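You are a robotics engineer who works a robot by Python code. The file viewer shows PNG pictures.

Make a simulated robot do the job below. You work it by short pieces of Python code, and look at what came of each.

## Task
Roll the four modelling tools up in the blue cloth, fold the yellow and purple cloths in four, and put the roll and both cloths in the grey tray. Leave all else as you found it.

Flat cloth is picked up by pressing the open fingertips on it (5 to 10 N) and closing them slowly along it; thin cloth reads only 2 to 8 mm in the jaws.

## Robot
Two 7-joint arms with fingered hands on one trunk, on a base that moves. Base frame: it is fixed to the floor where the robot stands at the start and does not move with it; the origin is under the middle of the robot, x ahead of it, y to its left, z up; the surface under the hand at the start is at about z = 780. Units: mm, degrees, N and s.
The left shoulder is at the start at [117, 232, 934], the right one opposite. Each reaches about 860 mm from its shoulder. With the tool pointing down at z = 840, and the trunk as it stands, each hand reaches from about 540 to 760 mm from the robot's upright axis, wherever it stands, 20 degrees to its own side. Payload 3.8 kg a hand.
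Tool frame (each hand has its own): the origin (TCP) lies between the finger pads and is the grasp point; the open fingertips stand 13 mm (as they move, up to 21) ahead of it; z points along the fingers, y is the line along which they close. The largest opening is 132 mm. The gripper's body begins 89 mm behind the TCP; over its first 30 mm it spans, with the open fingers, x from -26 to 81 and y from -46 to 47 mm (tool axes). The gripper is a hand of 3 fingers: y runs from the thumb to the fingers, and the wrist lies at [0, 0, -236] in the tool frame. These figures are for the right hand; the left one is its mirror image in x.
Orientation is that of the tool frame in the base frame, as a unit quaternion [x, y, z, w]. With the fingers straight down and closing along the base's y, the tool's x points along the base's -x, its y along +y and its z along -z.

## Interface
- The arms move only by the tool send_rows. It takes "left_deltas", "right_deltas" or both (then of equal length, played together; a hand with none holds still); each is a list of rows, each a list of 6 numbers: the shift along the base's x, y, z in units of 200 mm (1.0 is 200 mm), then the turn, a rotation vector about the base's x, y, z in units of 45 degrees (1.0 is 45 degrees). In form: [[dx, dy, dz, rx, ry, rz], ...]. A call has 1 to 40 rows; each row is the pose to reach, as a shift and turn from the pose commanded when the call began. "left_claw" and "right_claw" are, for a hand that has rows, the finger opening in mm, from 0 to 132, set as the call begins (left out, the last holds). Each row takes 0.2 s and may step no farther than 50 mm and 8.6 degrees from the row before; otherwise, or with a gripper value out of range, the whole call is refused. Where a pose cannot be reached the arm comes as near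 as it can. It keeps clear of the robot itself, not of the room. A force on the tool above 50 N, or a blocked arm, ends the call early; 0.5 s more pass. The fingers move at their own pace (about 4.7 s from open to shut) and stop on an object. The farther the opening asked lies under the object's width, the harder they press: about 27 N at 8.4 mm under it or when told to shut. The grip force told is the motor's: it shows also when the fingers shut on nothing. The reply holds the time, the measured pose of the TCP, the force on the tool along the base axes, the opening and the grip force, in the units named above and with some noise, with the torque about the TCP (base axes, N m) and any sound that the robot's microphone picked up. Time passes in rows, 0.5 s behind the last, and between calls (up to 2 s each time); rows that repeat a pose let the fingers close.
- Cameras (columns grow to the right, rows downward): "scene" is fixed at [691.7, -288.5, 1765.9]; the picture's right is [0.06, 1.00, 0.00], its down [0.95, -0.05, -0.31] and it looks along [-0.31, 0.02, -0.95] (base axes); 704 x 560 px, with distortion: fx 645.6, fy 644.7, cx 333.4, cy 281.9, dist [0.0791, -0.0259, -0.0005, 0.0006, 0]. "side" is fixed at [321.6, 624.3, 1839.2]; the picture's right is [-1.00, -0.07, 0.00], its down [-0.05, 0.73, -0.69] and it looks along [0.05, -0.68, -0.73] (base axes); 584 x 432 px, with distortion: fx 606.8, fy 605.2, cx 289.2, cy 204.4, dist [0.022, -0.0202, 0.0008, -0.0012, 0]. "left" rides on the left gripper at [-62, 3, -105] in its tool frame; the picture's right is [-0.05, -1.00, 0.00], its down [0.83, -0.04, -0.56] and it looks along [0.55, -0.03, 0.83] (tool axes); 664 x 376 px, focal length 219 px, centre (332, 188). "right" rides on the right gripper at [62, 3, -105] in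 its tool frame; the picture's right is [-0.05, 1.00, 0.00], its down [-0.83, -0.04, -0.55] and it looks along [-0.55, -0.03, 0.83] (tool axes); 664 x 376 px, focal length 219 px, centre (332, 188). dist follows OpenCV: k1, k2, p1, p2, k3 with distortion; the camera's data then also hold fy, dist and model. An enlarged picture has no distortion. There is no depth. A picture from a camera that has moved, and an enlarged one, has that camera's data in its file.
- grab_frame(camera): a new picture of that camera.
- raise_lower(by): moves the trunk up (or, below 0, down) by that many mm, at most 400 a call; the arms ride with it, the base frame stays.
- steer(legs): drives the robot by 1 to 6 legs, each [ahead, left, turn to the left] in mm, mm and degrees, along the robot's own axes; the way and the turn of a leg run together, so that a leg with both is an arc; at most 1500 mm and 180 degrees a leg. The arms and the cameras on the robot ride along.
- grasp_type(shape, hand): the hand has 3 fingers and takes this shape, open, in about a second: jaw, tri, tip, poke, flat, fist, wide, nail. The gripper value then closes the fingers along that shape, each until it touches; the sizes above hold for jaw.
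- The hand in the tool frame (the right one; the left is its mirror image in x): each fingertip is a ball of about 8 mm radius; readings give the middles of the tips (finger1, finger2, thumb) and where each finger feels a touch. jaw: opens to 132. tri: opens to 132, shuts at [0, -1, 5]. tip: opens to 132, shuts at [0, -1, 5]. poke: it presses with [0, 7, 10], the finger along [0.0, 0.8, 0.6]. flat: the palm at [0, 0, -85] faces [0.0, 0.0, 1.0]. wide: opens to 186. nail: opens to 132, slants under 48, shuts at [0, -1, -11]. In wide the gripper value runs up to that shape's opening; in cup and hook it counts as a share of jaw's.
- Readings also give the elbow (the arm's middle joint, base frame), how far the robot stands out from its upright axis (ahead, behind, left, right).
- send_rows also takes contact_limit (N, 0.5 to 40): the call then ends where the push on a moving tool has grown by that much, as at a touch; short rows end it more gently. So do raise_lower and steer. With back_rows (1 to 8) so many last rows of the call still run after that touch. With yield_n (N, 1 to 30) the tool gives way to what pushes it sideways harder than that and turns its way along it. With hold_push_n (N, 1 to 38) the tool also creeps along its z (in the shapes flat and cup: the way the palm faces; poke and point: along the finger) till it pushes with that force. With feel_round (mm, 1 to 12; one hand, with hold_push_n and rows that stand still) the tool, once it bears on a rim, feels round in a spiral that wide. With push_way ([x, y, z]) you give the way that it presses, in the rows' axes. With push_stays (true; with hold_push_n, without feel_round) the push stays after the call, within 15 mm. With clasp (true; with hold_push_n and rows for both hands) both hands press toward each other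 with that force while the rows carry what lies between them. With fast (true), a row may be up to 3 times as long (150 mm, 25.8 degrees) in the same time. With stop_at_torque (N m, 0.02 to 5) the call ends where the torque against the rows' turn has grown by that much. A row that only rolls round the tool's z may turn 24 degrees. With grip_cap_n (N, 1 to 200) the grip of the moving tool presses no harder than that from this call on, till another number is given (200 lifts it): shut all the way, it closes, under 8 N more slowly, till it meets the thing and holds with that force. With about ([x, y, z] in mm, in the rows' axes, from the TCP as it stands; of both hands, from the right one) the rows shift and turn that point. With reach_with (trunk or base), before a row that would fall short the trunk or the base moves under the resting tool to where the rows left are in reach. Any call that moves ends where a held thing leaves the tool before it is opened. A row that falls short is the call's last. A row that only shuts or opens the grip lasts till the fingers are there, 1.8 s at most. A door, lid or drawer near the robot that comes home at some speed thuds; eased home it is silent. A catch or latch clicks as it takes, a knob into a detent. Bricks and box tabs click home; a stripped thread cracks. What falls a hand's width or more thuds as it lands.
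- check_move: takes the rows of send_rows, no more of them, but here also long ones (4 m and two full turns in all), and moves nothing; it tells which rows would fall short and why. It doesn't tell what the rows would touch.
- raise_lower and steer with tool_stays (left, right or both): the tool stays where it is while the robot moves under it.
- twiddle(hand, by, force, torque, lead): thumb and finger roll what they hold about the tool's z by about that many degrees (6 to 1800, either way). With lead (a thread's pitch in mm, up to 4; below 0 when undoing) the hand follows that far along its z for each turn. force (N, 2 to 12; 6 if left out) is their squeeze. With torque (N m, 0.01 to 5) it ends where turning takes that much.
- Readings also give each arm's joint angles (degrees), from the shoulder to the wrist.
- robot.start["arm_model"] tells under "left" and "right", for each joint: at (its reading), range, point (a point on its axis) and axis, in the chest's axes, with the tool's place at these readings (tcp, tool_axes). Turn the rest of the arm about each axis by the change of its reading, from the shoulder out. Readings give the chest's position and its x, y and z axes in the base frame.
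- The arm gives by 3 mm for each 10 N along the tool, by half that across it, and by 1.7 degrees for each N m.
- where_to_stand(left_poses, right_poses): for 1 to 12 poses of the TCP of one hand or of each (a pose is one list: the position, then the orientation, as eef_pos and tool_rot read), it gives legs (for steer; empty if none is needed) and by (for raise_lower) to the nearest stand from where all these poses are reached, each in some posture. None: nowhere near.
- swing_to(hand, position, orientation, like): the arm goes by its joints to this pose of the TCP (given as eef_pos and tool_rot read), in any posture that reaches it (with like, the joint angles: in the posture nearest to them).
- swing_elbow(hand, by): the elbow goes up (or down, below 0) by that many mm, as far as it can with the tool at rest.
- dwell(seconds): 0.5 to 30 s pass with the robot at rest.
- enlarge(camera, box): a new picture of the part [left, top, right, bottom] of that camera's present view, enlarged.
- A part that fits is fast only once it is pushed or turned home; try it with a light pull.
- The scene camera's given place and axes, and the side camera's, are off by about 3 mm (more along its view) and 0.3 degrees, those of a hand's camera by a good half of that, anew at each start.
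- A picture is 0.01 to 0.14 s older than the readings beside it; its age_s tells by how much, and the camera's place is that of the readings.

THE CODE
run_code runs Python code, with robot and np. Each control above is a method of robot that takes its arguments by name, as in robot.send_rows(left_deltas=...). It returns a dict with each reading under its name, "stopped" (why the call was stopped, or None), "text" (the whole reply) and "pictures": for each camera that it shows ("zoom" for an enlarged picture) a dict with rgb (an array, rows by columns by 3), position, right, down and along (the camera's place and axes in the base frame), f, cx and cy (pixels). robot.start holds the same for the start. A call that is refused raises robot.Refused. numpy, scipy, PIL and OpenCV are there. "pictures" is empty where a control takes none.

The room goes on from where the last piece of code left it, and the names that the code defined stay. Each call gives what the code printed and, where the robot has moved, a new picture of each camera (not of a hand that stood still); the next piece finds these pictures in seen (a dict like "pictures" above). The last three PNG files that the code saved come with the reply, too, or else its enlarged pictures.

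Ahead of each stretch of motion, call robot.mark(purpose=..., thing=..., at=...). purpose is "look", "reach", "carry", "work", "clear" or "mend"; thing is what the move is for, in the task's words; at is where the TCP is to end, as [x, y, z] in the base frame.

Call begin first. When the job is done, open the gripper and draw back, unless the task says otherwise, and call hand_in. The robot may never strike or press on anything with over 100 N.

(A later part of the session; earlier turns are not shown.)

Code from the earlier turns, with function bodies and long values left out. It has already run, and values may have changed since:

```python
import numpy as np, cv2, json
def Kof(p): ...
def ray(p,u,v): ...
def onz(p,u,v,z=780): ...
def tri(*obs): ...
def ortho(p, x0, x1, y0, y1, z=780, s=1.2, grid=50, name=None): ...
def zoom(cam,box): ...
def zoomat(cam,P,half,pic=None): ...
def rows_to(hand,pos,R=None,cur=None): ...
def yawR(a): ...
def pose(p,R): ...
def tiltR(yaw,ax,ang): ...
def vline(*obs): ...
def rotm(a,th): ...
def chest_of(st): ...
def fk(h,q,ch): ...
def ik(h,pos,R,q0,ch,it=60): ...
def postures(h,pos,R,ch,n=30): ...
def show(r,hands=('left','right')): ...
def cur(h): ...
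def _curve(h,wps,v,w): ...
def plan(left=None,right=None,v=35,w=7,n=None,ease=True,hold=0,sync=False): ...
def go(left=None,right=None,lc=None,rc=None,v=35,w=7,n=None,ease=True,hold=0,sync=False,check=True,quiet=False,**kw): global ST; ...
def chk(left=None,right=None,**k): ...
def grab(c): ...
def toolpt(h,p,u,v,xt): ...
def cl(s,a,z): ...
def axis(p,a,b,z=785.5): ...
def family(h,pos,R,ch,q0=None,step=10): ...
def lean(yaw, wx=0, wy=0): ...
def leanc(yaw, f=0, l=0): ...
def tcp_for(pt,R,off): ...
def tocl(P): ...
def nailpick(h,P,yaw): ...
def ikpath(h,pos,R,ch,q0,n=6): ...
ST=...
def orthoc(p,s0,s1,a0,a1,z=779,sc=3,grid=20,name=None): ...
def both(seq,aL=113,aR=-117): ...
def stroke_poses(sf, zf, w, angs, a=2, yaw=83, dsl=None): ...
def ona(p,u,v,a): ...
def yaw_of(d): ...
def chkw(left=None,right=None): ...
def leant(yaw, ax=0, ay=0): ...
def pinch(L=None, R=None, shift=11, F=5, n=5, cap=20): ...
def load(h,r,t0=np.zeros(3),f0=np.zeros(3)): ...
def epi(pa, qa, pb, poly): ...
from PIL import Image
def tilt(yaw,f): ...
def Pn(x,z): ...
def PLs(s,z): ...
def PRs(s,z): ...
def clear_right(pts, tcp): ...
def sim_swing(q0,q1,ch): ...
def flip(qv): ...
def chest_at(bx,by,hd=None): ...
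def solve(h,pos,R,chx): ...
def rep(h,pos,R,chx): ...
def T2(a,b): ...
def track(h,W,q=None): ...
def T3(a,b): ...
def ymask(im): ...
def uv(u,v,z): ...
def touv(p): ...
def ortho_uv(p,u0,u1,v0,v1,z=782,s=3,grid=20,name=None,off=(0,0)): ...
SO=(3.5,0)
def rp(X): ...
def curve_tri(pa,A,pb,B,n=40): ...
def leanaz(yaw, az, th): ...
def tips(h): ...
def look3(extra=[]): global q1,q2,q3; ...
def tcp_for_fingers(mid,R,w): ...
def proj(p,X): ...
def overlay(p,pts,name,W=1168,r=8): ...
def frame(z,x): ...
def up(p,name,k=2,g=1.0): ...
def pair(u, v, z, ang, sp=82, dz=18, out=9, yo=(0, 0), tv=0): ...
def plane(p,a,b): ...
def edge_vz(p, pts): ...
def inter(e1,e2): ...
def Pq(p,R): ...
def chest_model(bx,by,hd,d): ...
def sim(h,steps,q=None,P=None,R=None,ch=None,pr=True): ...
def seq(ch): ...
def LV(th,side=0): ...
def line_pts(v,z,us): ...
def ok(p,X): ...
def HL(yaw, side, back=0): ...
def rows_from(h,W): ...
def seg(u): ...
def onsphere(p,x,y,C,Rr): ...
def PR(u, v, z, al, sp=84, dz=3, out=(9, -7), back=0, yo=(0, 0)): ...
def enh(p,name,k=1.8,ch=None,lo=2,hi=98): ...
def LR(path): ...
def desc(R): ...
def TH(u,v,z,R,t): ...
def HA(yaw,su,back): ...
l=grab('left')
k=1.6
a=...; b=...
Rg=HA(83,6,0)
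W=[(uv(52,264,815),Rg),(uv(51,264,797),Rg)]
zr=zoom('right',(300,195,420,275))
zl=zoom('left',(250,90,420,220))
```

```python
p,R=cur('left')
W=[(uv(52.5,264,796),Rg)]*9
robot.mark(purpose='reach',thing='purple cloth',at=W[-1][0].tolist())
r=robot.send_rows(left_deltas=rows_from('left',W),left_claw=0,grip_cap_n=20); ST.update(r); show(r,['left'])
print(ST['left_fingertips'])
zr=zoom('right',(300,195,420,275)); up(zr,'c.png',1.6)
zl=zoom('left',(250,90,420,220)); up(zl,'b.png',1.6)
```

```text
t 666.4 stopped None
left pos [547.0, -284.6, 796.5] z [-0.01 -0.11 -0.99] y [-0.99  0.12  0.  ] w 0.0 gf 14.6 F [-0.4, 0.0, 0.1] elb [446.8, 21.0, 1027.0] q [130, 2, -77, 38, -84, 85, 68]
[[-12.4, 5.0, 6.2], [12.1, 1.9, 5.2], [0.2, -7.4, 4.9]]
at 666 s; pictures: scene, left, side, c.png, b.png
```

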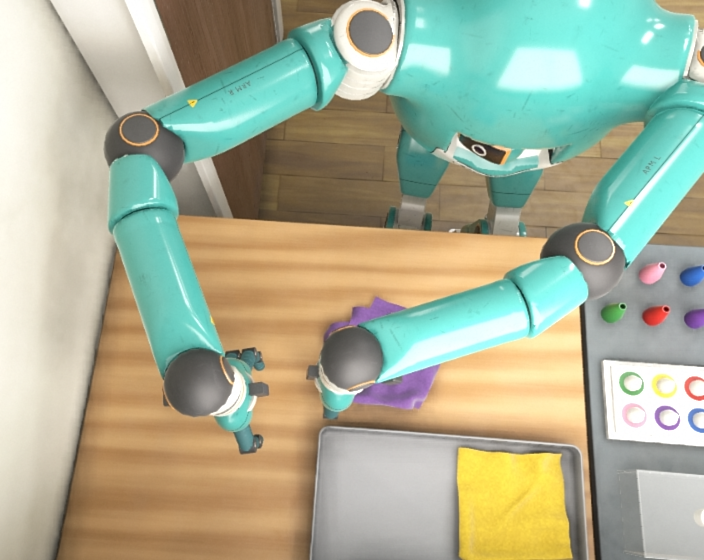

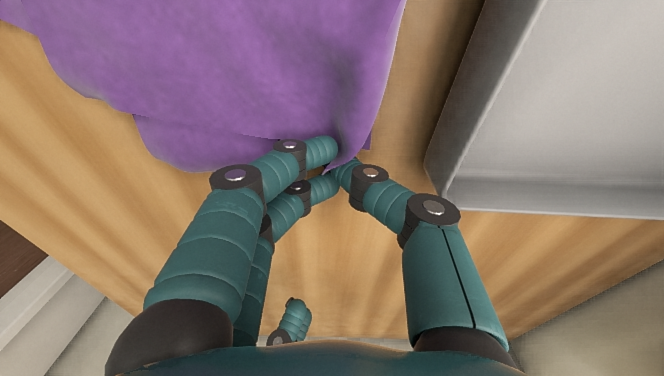

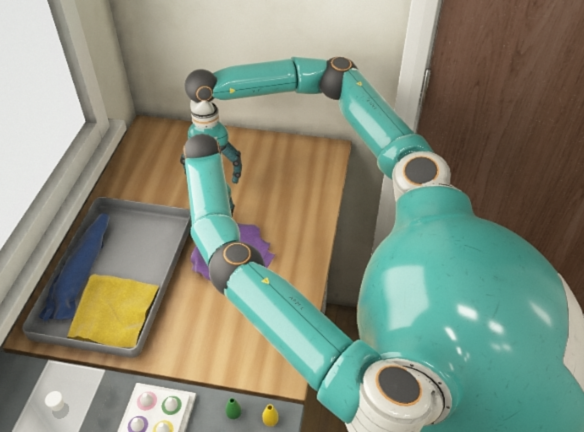

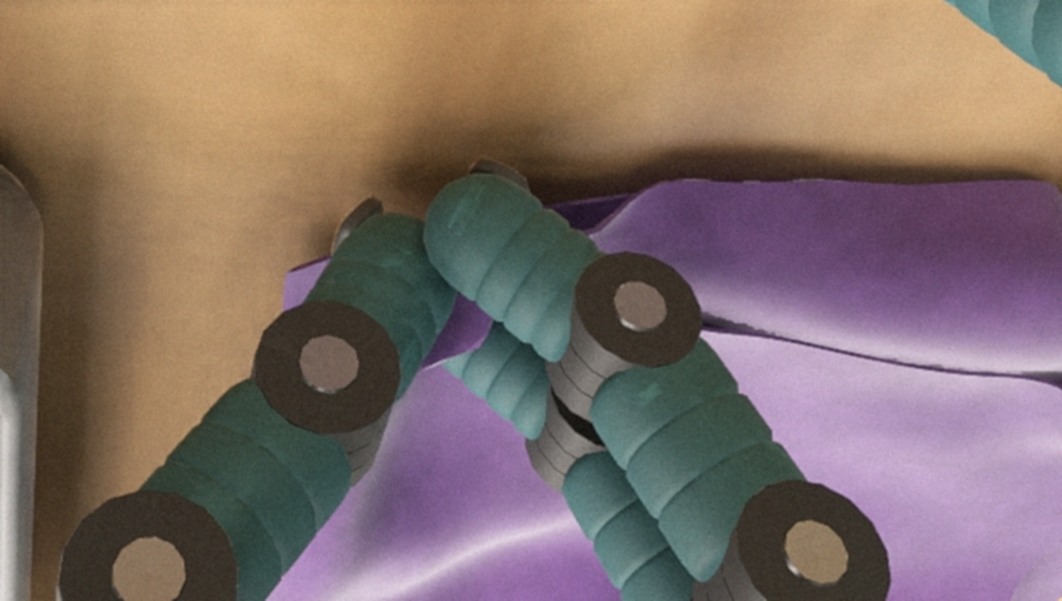

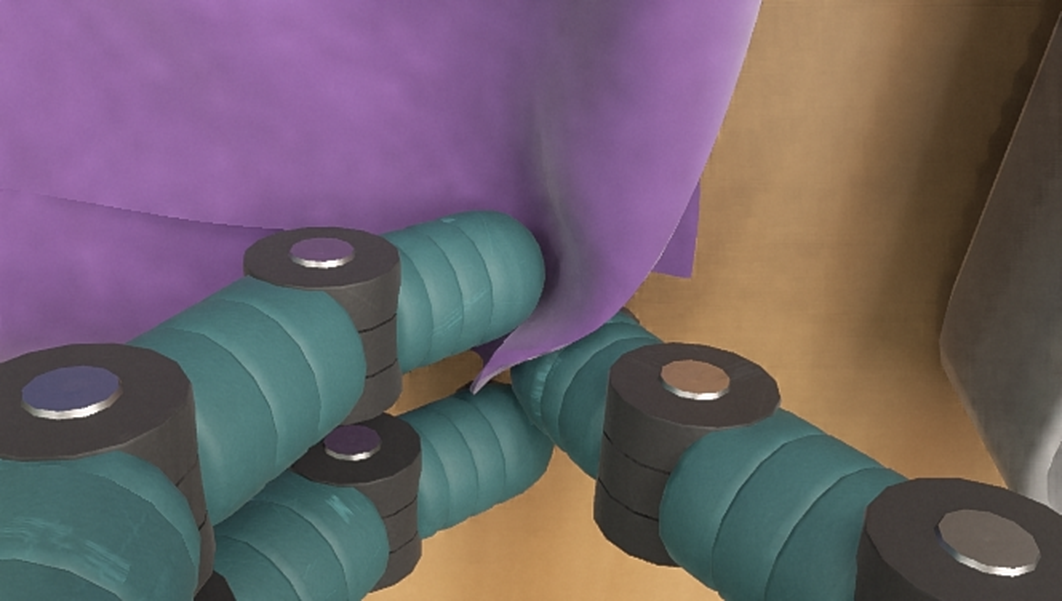

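```python
W=[(uv(56,263,818),HA(81,6,0)),(uv(68,260,843),HA(73,6,0))]
robot.mark(purpose='mend',thing='purple cloth',at=W[-1][0].tolist())
r=go(W,None,v=16)
print(ST['left_fingertips'])
zr=zoom('right',(280,190,480,330)); up(zr,'c.png',1.6)
zl=zoom('left',(200,40,460,220)); up(zl,'b.png',1.6)
```

```text
t 667.8 stopped None
left pos [546.0, -268.3, 843.2] z [-0.01 -0.1  -0.99] y [-0.96  0.29 -0.02] w 0.0 gf 19.7 F [-0.4, -0.3, -0.4] elb [461.0, 40.1, 1053.0] q [134, 7, -75, 46, -83, 89, 62]
  >> ["left joints allow a turn about the tool's z of: [230.0, -110.0]", 'stops so far: 2']
[[-11.7, 5.0, 7.2], [11.9, -1.2, 3.9], [0.1, -5.5, 4.0]]
at 668 s; pictures: scene, left, side, c.png, b.png
```

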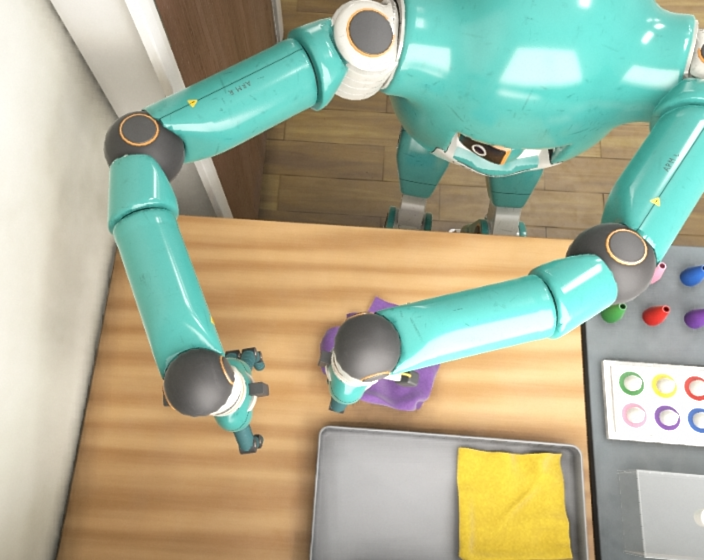

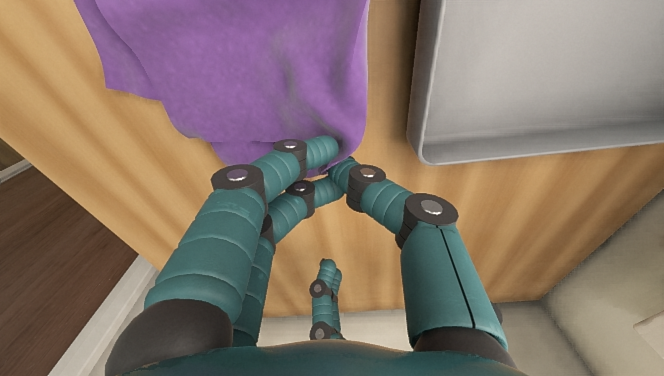

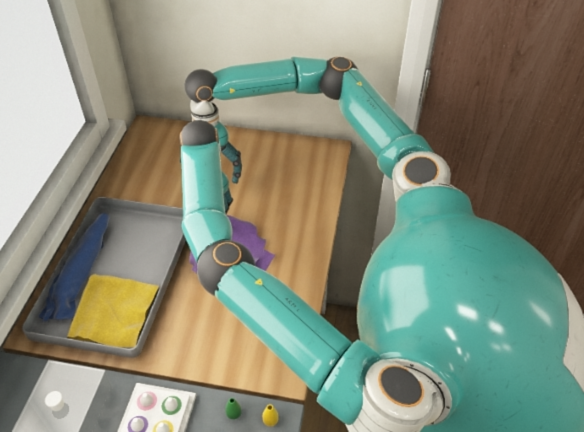

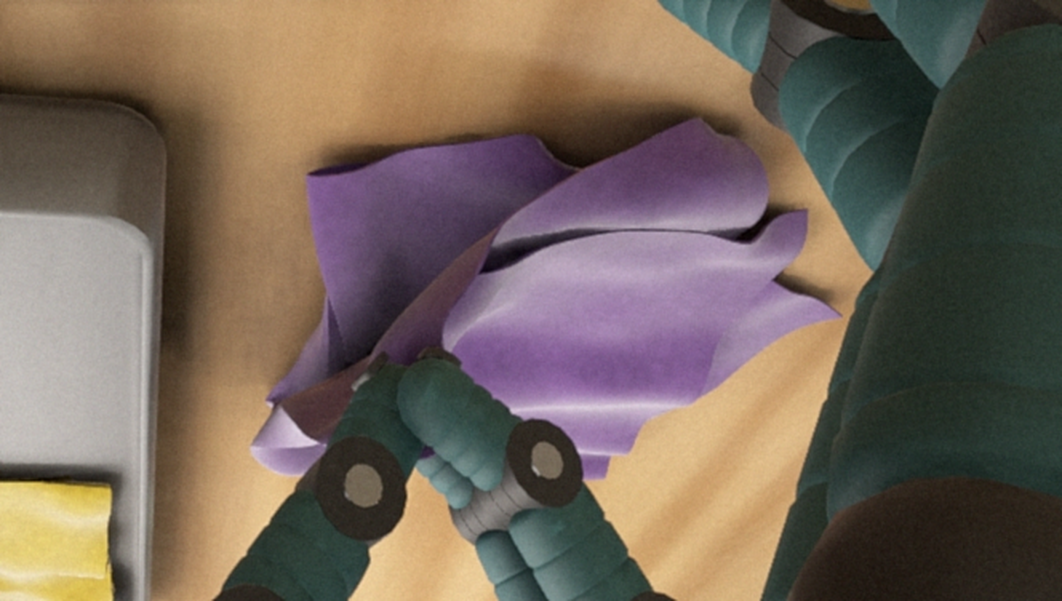

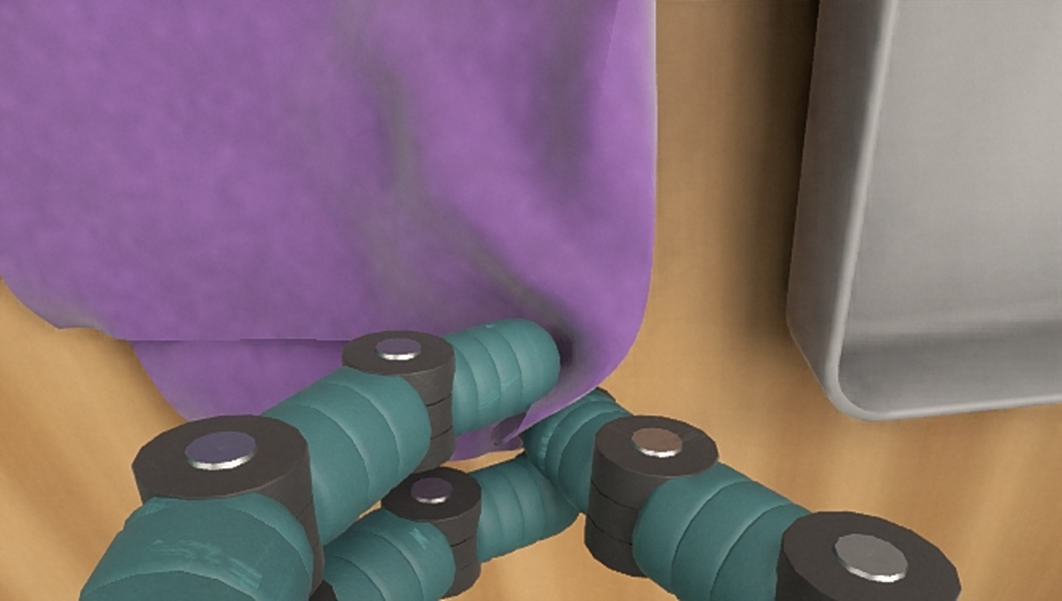

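```python
W=[(uv(105,252,882),HA(45,6,0)),(uv(184,245,905),HA(-7,6,0)),(uv(250,255,890),HA(-58,6,0)),(uv(285,268,868),HA(-97,6,0))]
track('left',W)
a=plan(W,None,22,7.5,None,True,0,False); print(len(a['left_deltas']))
rv=np.array(a['left_deltas'])[:,3:]*45; print(np.linalg.norm(rv,axis=1).round(0))
print(robot.check_move(**a)['text'][:200])
```

```text
l [ 542. -231.  882.] err 0.0 [134, 16, -72, 60, -82, 92, 39] elb [ 486.   84. 1073.] 
l [ 545. -152.  905.] err 0.0 [131, 31, -68, 79, -81, 96, -7] elb [ 517.  163. 1076.] 
l [563. -87. 890.] err 0.0 [125, 41, -65, 90, -82, 97, -59] elb [ 529.  226. 1057.] 
l [580. -54. 868.] err 0.0 [120, 46, -63, 93, -84, 96, -101] elb [ 531.  257. 1038.] 
24
[  3.   9.  17.  25.  32.  40.  47.  55.  62.  70.  77.  85.  93. 100.
 108. 115. 123. 130. 138. 145. 153. 161. 167. 170.]
every row is in reach
left fingertips at the last pose, as now bent (base frame): [[583.0, -68.0, 862.0], [580.0, -43.0, 863.0], [574.0, -54.0, 863.0]]
at 668 s; pictures: scene, side
```

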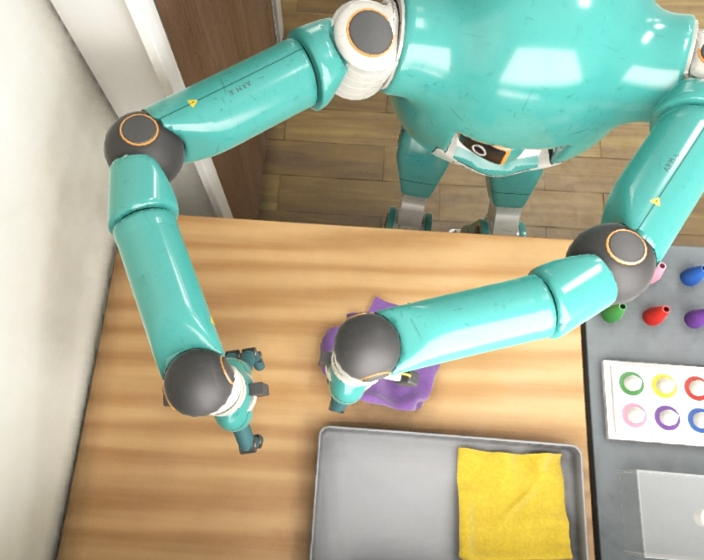

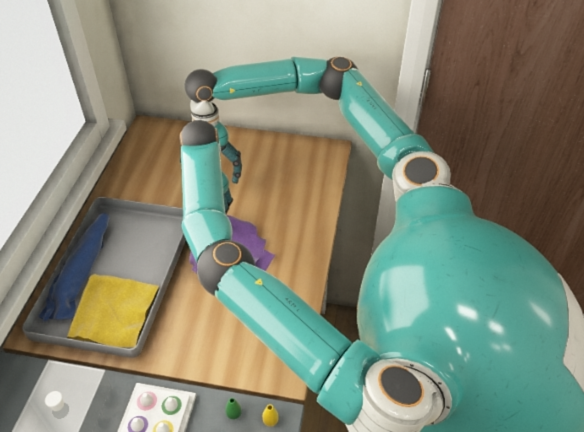

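```python
robot.mark(purpose='mend',thing='purple cloth',at=W[-1][0].tolist())
r=robot.send_rows(**a); ST.update(r); show(r,['left']); print(ST['left_fingertips'])
zr=zoom('right',(280,190,480,350)); up(zr,'c.png',1.6)
zs=zoom('scene',(290,260,530,440)); ortho_uv(zs,0,330,70,330,z=783,s=3.2,grid=20,name='b.png',off=SO)
zd=zoom('side',(160,190,320,330)); up(zd,'a.png',1.6)
```

```text
t 673.1 stopped None
left pos [579.5, -54.9, 867.8] z [-0.02 -0.11 -0.99] y [ 0.99 -0.12 -0.  ] w 0.0 gf 20.0 F [-0.6, -0.2, -0.6] elb [530.9, 257.2, 1037.9] q [121, 46, -64, 93, -84, 96, -101]
[[-11.4, 3.7, 6.9], [12.1, 0.3, 3.2], [0.5, -5.4, 4.7]]
at 673 s; pictures: scene, left, side, c.png, b.png, a.png
```

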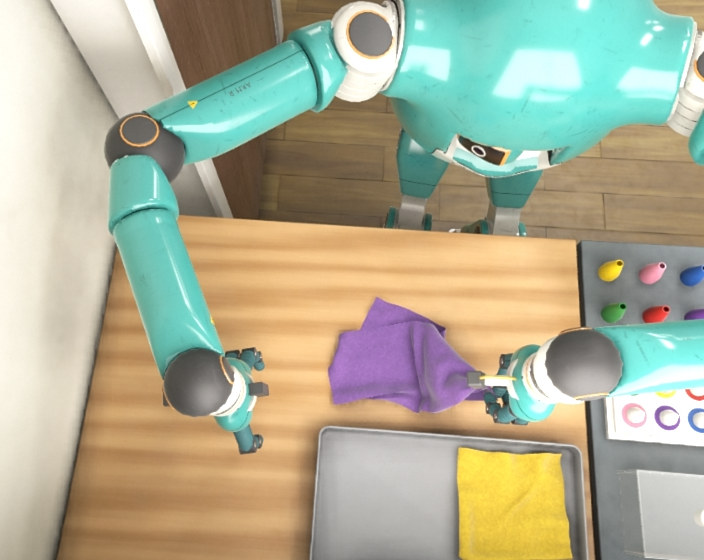

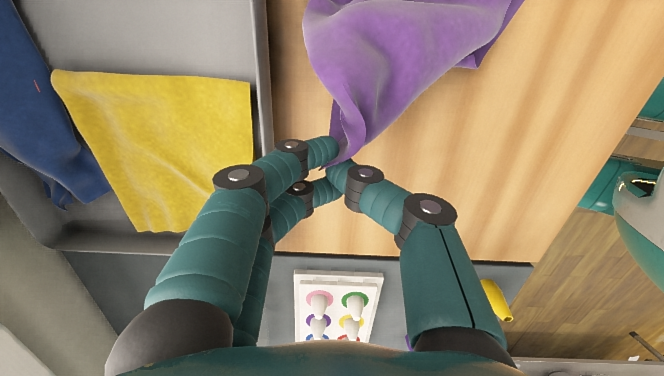

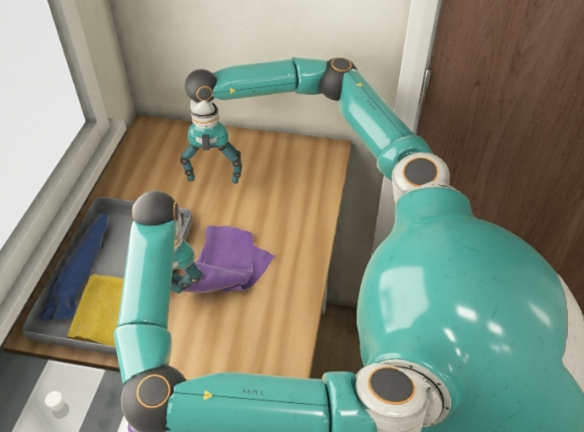

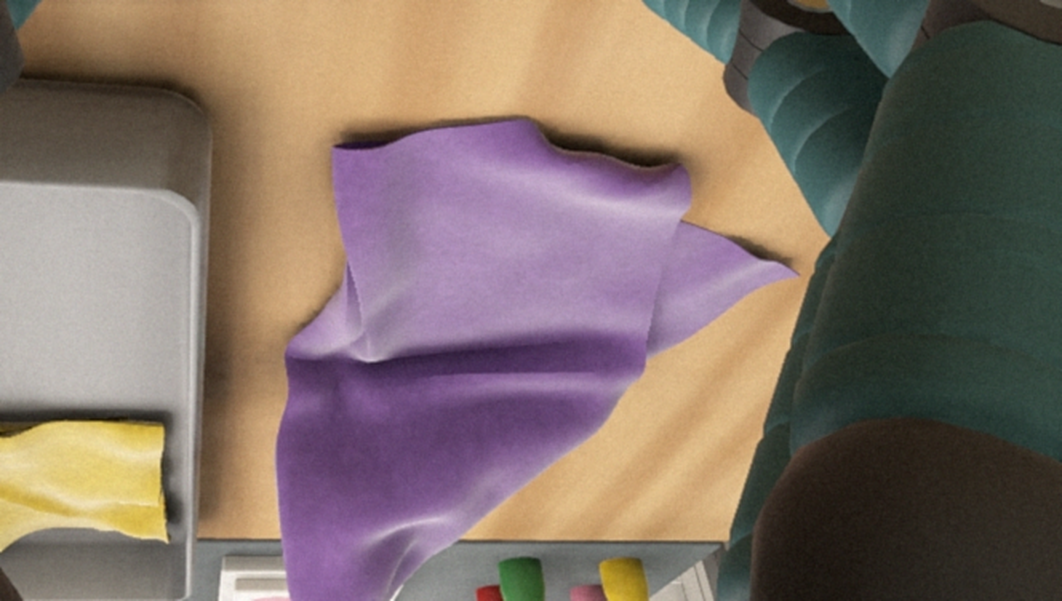

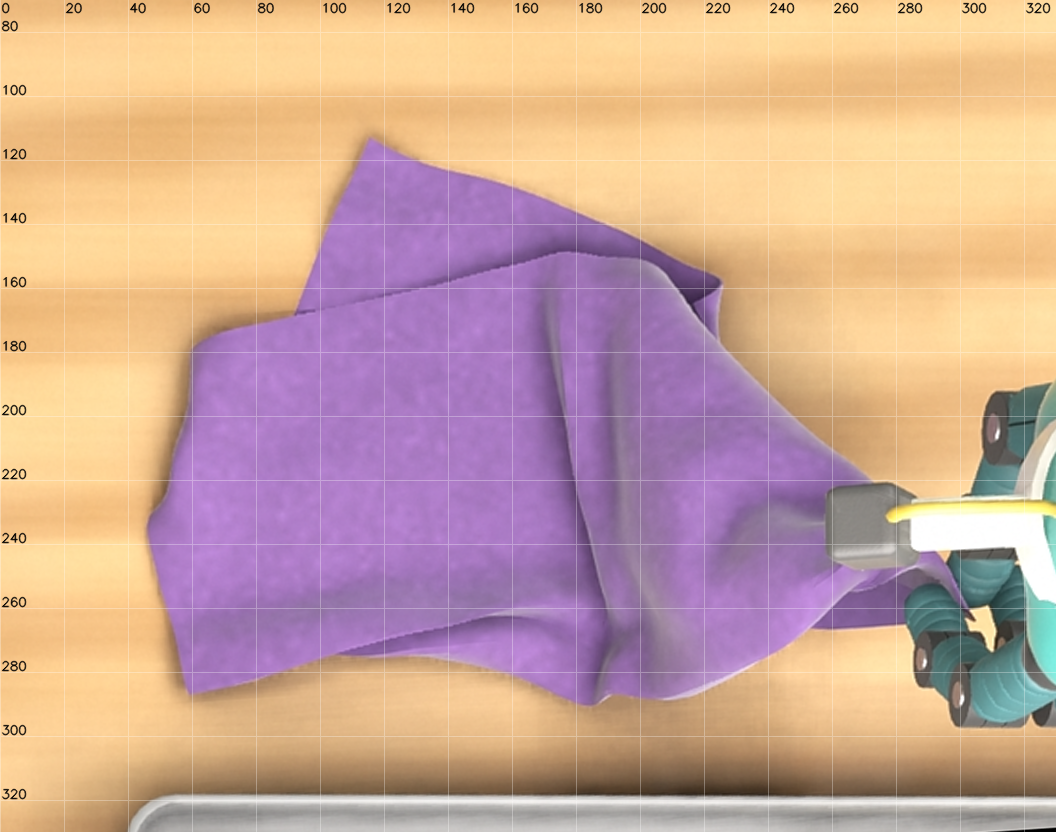

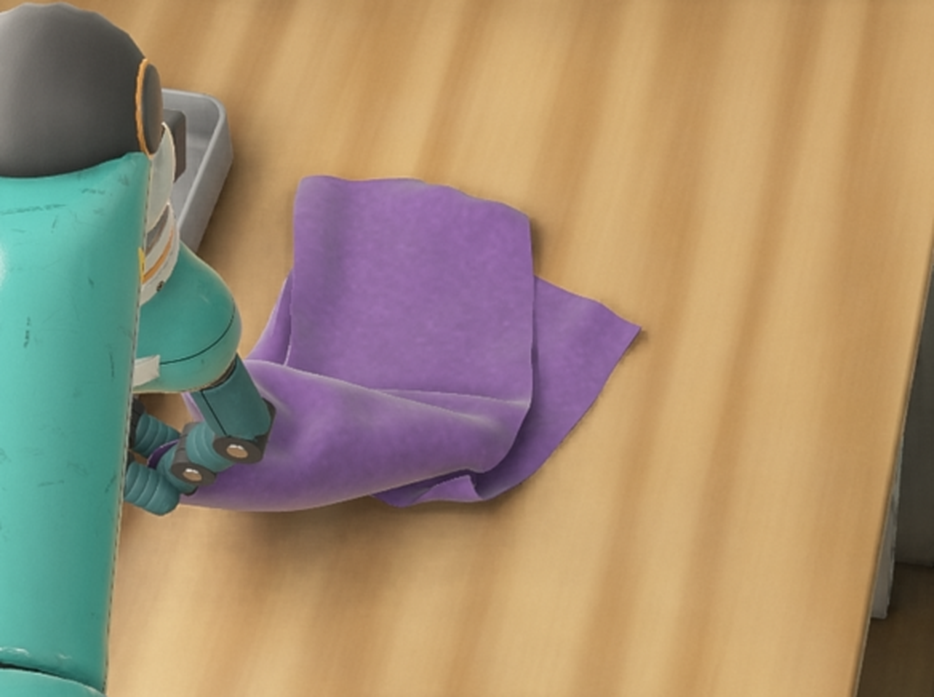

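```python
ortho_uv(zs,30,150,95,305,z=783,s=4.5,grid=10,name='b.png',off=SO)
def tipsat(w,h='right'):
    return [np.array([12,w/2+8.3,5.]),np.array([-12,w/2+8.3,5.]),np.array([0,-w/2-8.6,4.3])]
t36=tipsat(36)[2]
Rd=HA(83,0,-16)
W=[(uv(0,245,850),HA(88,-4,-8)),TH(62,196,825,Rd,t36),TH(68,193,792,Rd,t36),TH(78,160,788,Rd,t36),TH(93,128,788,Rd,t36)]
track('right',W)
for p,R in W: print([(touv(p+R.apply(t)).round().tolist(),round((p+R.apply(t))[2])) for t in tipsat(36)])
for nm,px in [('bump',(527,117)),('dip',(552,142)),('c0',(655,168)),('corner',(683,163)),('c2',(691,195)),('fold end',(333,147)),('L4 corner',(800,273))]:
    print(nm,[ (z,touv(onz(zr,px[0]/1.6,px[1]/1.6,z)).round().tolist()) for z in (781,786,791,796)])
```

```text
r [ 522. -334.  850.] err 0.0 [117, 80, -73, 96, -72, 97, 36] elb [ 288. -492. 1062.] clr 102
r [ 457. -264.  836.] err 0.0 [118, 76, -75, 109, -67, 98, 58] elb [ 306. -479. 1061.] clr 118
r [ 455. -257.  803.] err 0.1 [115, 75, -76, 111, -70, 95, 58] elb [ 310. -479. 1047.] clr 121
r [ 423. -243.  799.] err 0.1 [115, 77, -76, 118, -69, 92, 64] elb [ 302. -485. 1048.] clr 113
r [ 393. -225.  799.] err 0.1 [115, 77, -76, 125, -69, 90, 70] elb [ 300. -486. 1050.] clr 112
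[([-14.0, 219.0], 848), ([10.0, 217.0], 850), ([3.0, 270.0], 842)]
[([50.0, 145.0], 839), ([74.0, 145.0], 839), ([62.0, 196.0], 825)]
[([56.0, 142.0], 806), ([80.0, 142.0], 806), ([68.0, 193.0], 792)]
[([66.0, 109.0], 802), ([90.0, 109.0], 802), ([78.0, 160.0], 788)]
[([81.0, 77.0], 802), ([105.0, 77.0], 802), ([93.0, 128.0], 788)]
bump [(781, [50.0, 230.0]), (786, [44.0, 232.0]), (791, [38.0, 235.0]), (796, [32.0, 237.0])]
dip [(781, [61.0, 219.0]), (786, [55.0, 222.0]), (791, [48.0, 225.0]), (796, [42.0, 228.0])]
c0 [(781, [71.0, 182.0]), (786, [65.0, 187.0]), (791, [58.0, 191.0]), (796, [52.0, 195.0])]
corner [(781, [68.0, 174.0]), (786, [62.0, 179.0]), (791, [55.0, 183.0]), (796, [49.0, 188.0])]
c2 [(781, [85.0, 165.0]), (786, [78.0, 170.0]), (791, [71.0, 174.0]), (796, [64.0, 179.0])]
fold end [(781, [68.0, 284.0]), (786, [61.0, 285.0]), (791, [55.0, 286.0]), (796, [48.0, 287.0])]
L4 corner [(781, [131.0, 103.0]), (786, [123.0, 110.0]), (791, [114.0, 117.0]), (796, [105.0, 124.0])]
at 673 s; pictures: b.png
```

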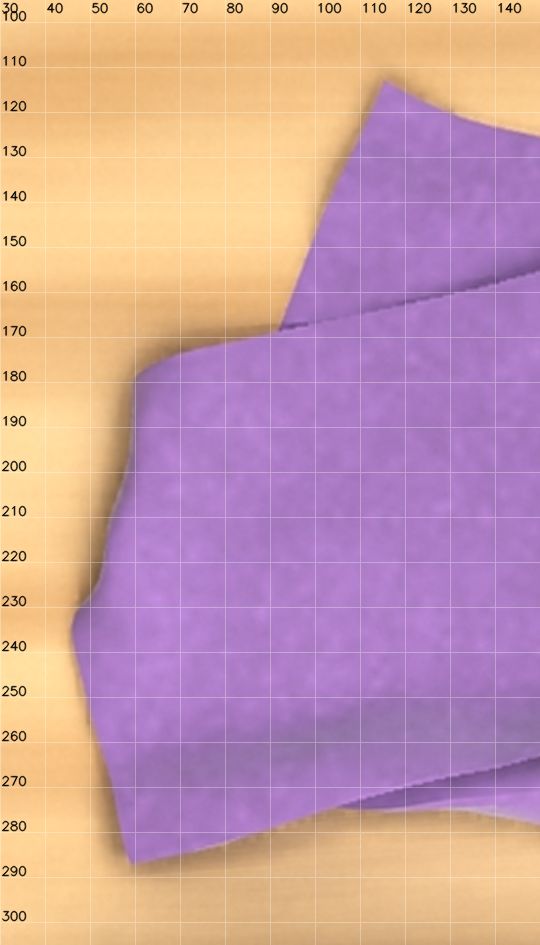

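```python
W=[(uv(0,245,846),HA(88,-4,-8)),TH(60,197,822,Rd,t36),TH(69,193,793,Rd,t36)]
robot.mark(purpose='reach',thing='purple cloth',at=W[-1][0].tolist())
r=go(None,W,rc=36,v=22,n=10)
print([ (touv(t).round(0).tolist(),round(t[2])) for t in tips('right')])
r_=grab('right'); ortho_uv(r_,20,200,80,310,z=782,s=4,grid=20,name='b.png')
```

```text
t 675.6 stopped None
right pos [454.7, -256.2, 804.6] z [-0.28  0.04 -0.96] y [-0.95  0.12  0.28] w 36.4 gf 0.0 F [-0.5, 0.5, -0.6] elb [311.0, -478.9, 1048.0] q [115, 75, -76, 111, -70, 94, 59]
  >> ["right joints allow a turn about the tool's z of: [120.0, -230.0]", 'stops so far: 2']
[([57.0, 142.0], 807), ([81.0, 142.0], 807), ([68.0, 194.0], 793)]
at 676 s; pictures: scene, right, side, b.png
```

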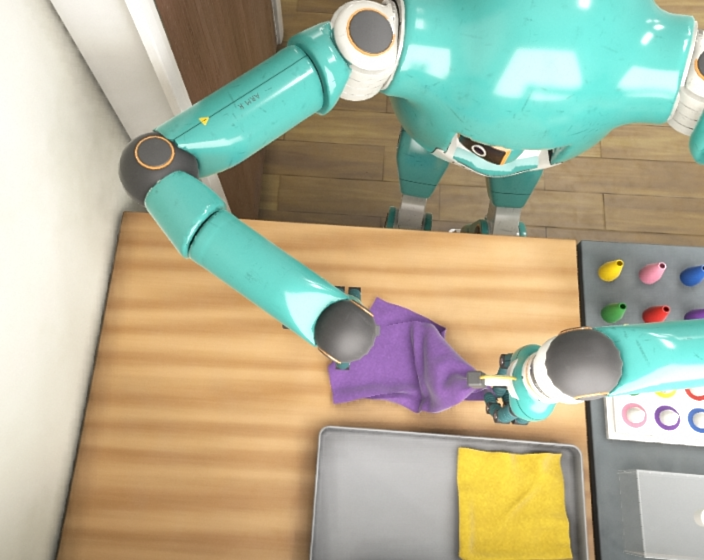

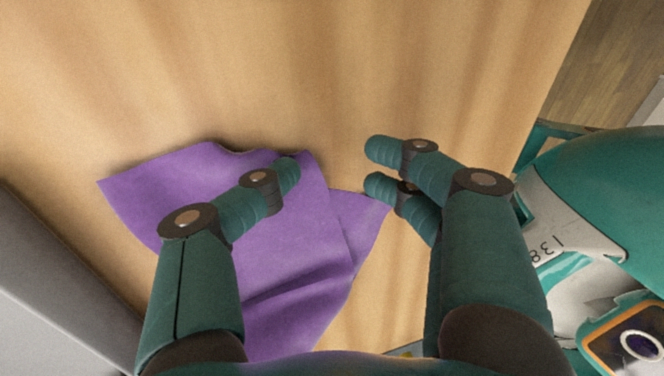

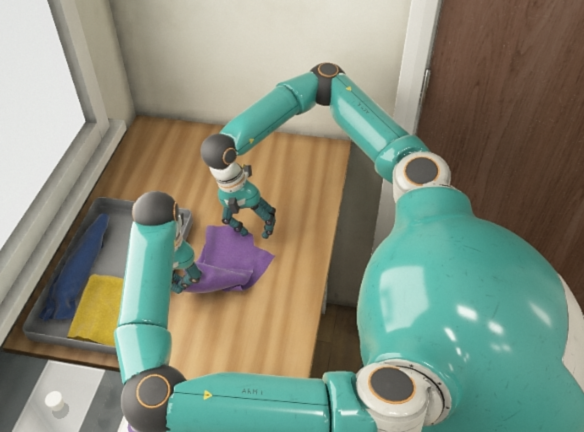

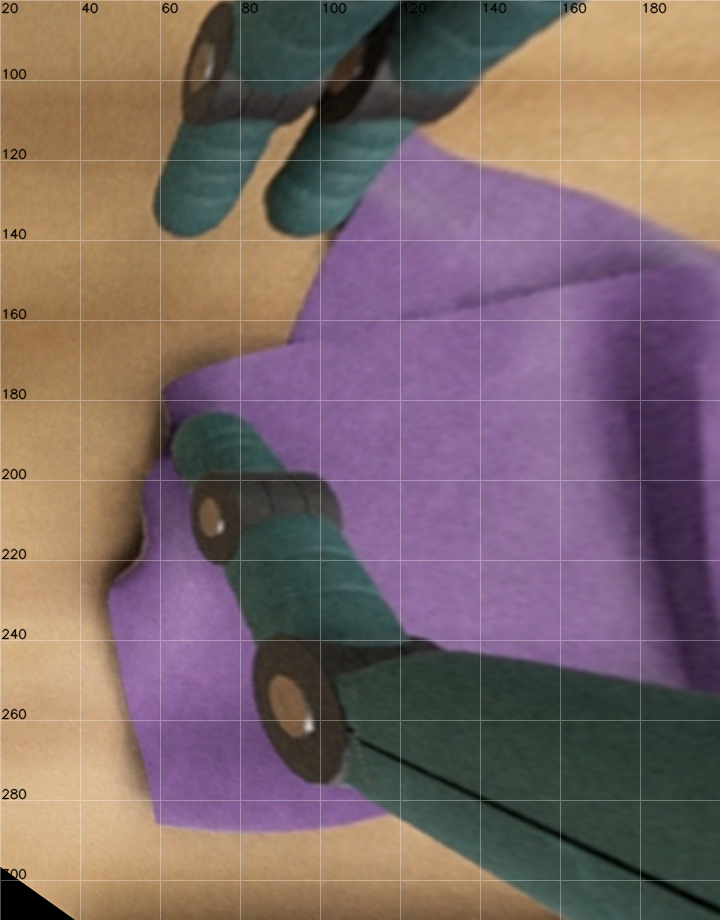

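```python
tt=np.array(ST['right_fingertips'][2],float)
pts=[(70,193,790),(70,193,788),(70,192,787.5),(71,188,787.5),(73,181,787.5),(75,173,787.5),(77,165,787.5),(80,157,787.5),(83,149,787.5),(87,141,787.5),(90,135,787.5),(92,131,787.5),(92,130,787.5)]
W=[TH(*p,Rd,tt) for p in pts]
robot.mark(purpose='mend',thing='purple cloth',at=W[-1][0].tolist())
r=robot.send_rows(right_deltas=rows_from('right',W),hold_push_n=3); ST.update(r); show(r,['right'])
print([ (touv(t).round(0).tolist(),round(t[2])) for t in tips('right')])
r_=grab('right'); ortho_uv(r_,20,200,80,310,z=782,s=4,grid=20,name='c.png')
zs=zoom('scene',(290,260,530,440)); ortho_uv(zs,0,330,70,330,z=783,s=3.2,grid=20,name='b.png',off=SO)
zd=zoom('side',(160,190,320,330)); up(zd,'a.png',1.6)
```

```text
t 678.4 stopped None
right pos [395.3, -224.5, 803.0] z [-0.27  0.03 -0.96] y [-0.96  0.11  0.27] w 36.7 gf 0.1 F [0.3, 0.0, 1.5] elb [301.1, -484.9, 1049.8] q [114, 77, -75, 125, -69, 91, 70]
[([81.0, 79.0], 806), ([105.0, 79.0], 805), ([93.0, 131.0], 792)]
at 678 s; pictures: scene, right, side, c.png, b.png, a.png
```

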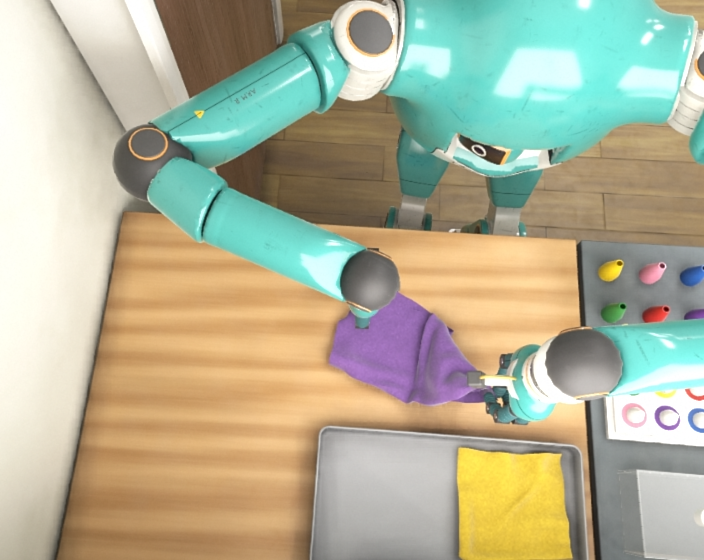

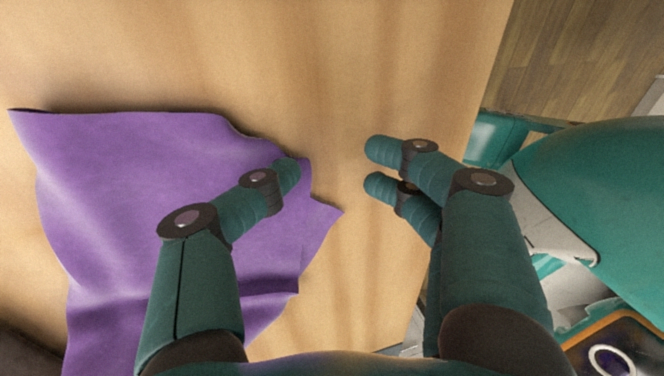

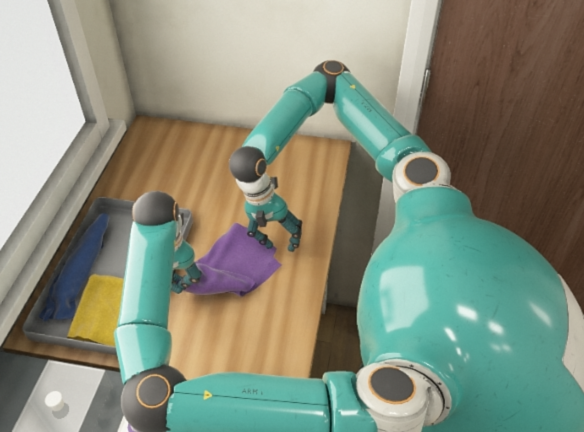

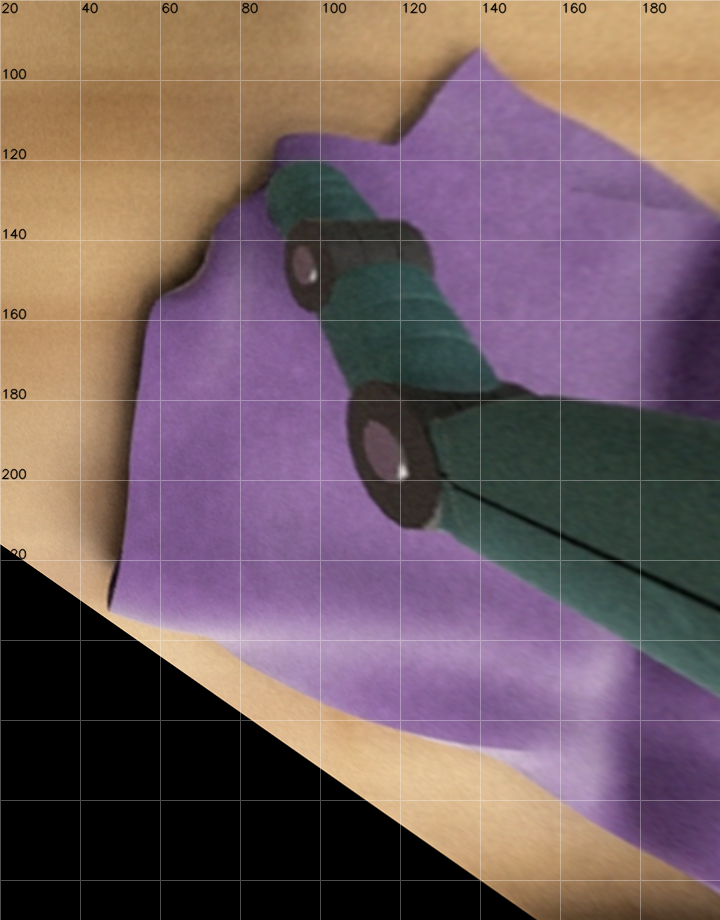

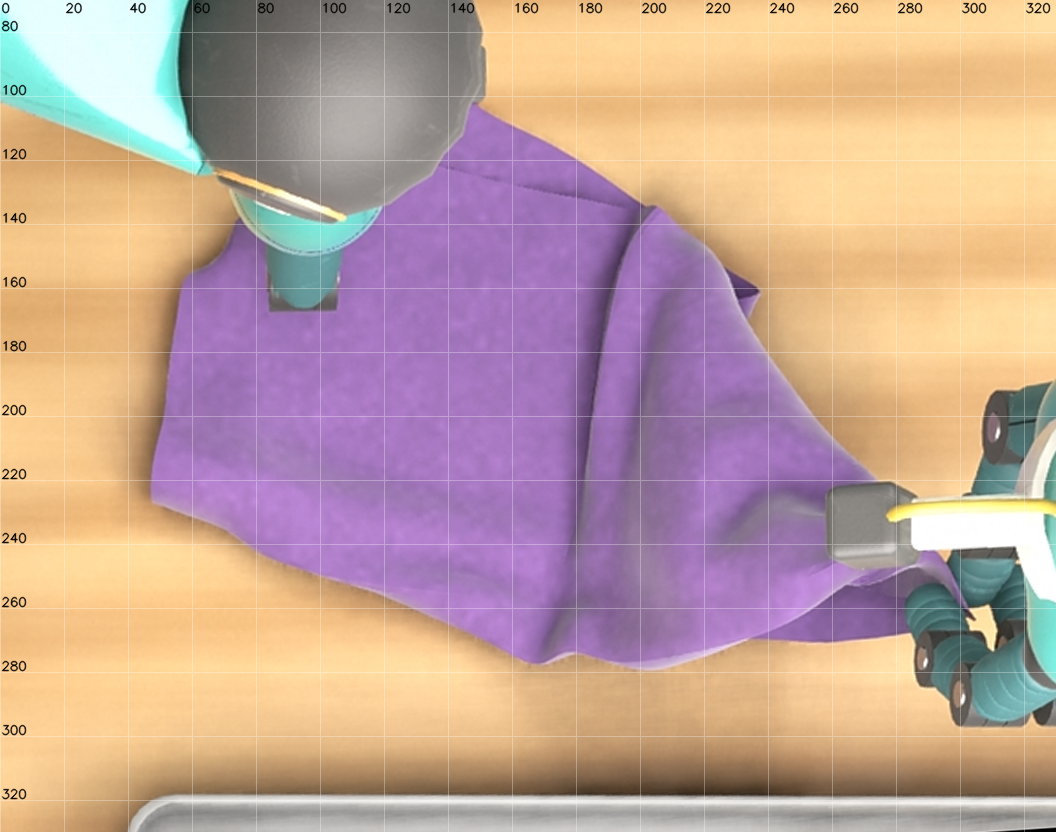

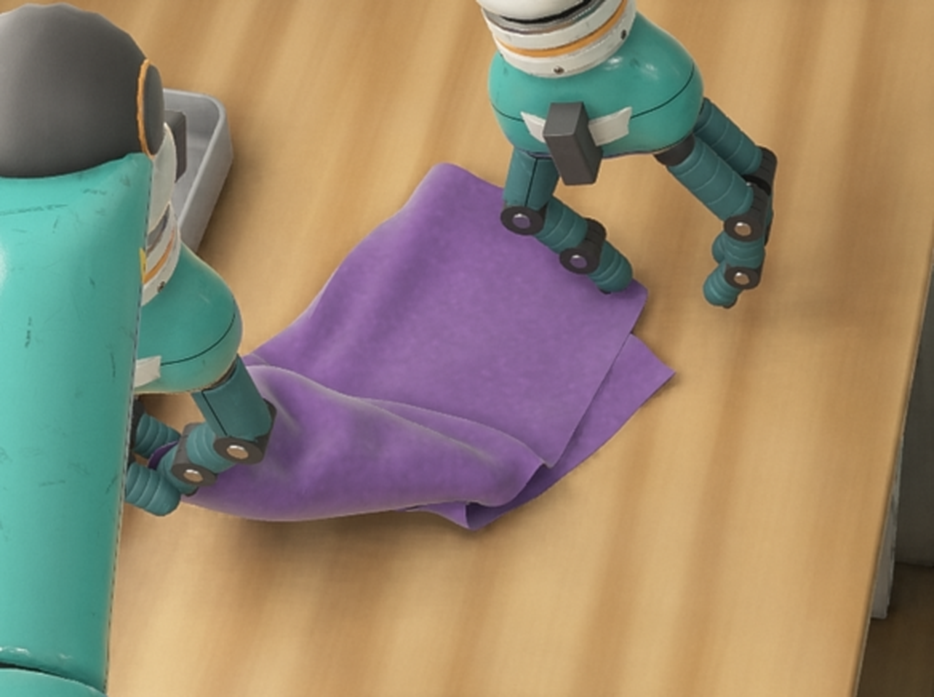

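```python
zr=zoom('right',(190,90,380,240)); up(zr,'c.png',1.6,g=0.8)
zr2=zoom('right',(0,70,240,220)); up(zr2,'b.png',1.6,g=0.8)
zl=zoom('left',(260,0,560,200)); up(zl,'a.png',1.6,g=0.9)
```

```text
at 678 s; pictures: c.png, b.png, a.png
```

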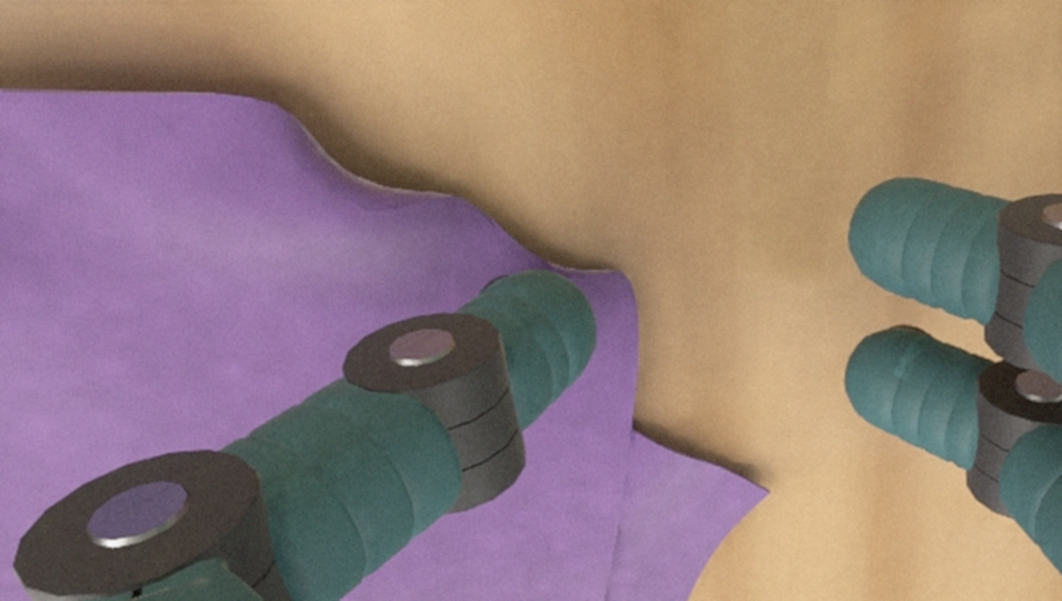

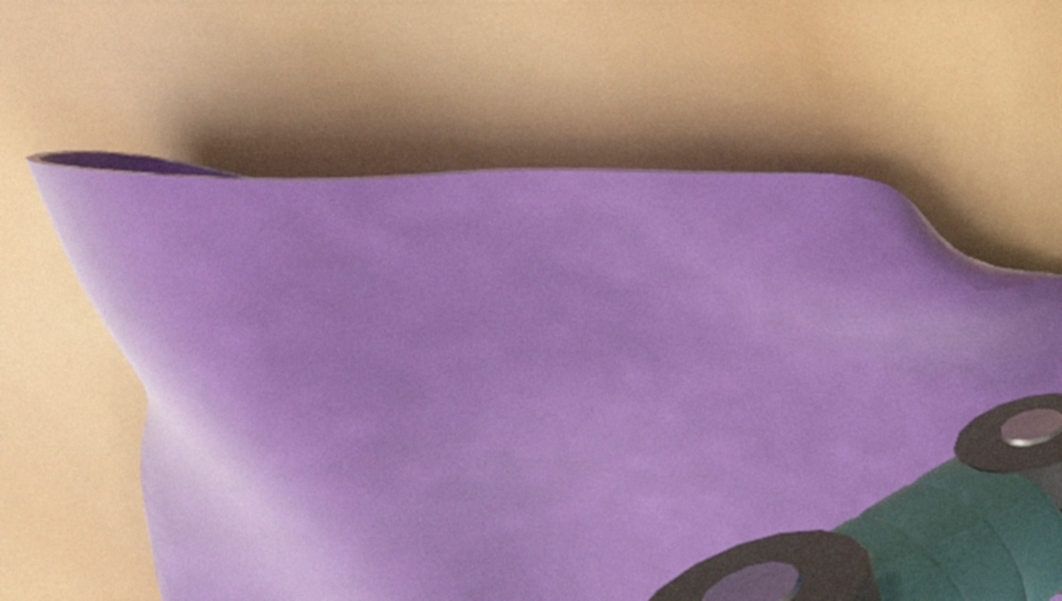

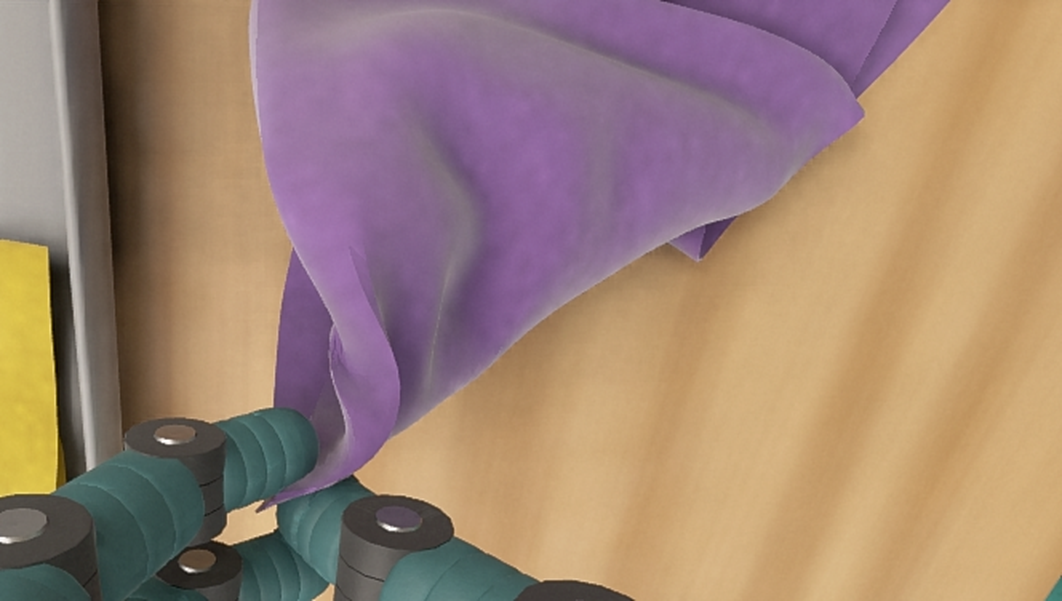

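```python
Rp_=HA(67,0,-2)
p,R=cur('right')
W=[(p+[0,0,14],R),(uv(82,135,822),HA(72,0,-7)),(uv(79,146,810),Rp_),(uv(79,146,798),Rp_)]
track('right',W+[(uv(72,185,860),HA(62,0,-4)),(uv(70,203,893),HA(55,0,-6)),(uv(108,162,872),HA(50,0,-8)),(uv(134,124,802),HA(50,0,-8))])
print([(touv(W[-1][0]+Rp_.apply(t)).round().tolist(),round((W[-1][0]+Rp_.apply(t))[2])) for t in tipsat(42)])
```

```text
r [ 395. -224.  817.] err 0.0 [116, 77, -74, 125, -67, 92, 70] elb [ 300. -485. 1056.] clr 112
r [ 423. -239.  822.] err 0.0 [117, 80, -74, 126, -73, 90, 80] elb [ 286. -492. 1065.] clr 101
r [ 434. -244.  810.] err 0.1 [116, 81, -74, 128, -79, 87, 86] elb [ 280. -496. 1063.] clr 96
r [ 434. -244.  798.] err 0.0 [115, 81, -75, 129, -81, 85, 86] elb [ 282. -496. 1058.] clr 96
r [ 471. -255.  860.] err 0.0 [121, 79, -73, 116, -72, 94, 83] elb [ 294. -484. 1078.] clr 109
r [ 489. -260.  893.] err 0.0 [125, 76, -73, 108, -69, 99, 87] elb [ 305. -473. 1088.] clr 120
r [ 453. -217.  872.] err 0.0 [125, 74, -73, 117, -67, 96, 101] elb [ 316. -466. 1085.] clr 129
r [ 418. -186.  802.] err 0.0 [119, 71, -77, 126, -75, 87, 111] elb [ 329. -463. 1058.] clr 138
[([75.0, 114.0], 794), ([99.0, 121.0], 794), ([71.0, 174.0], 793)]
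at 678 s; pictures: none, as the robot has not moved
```

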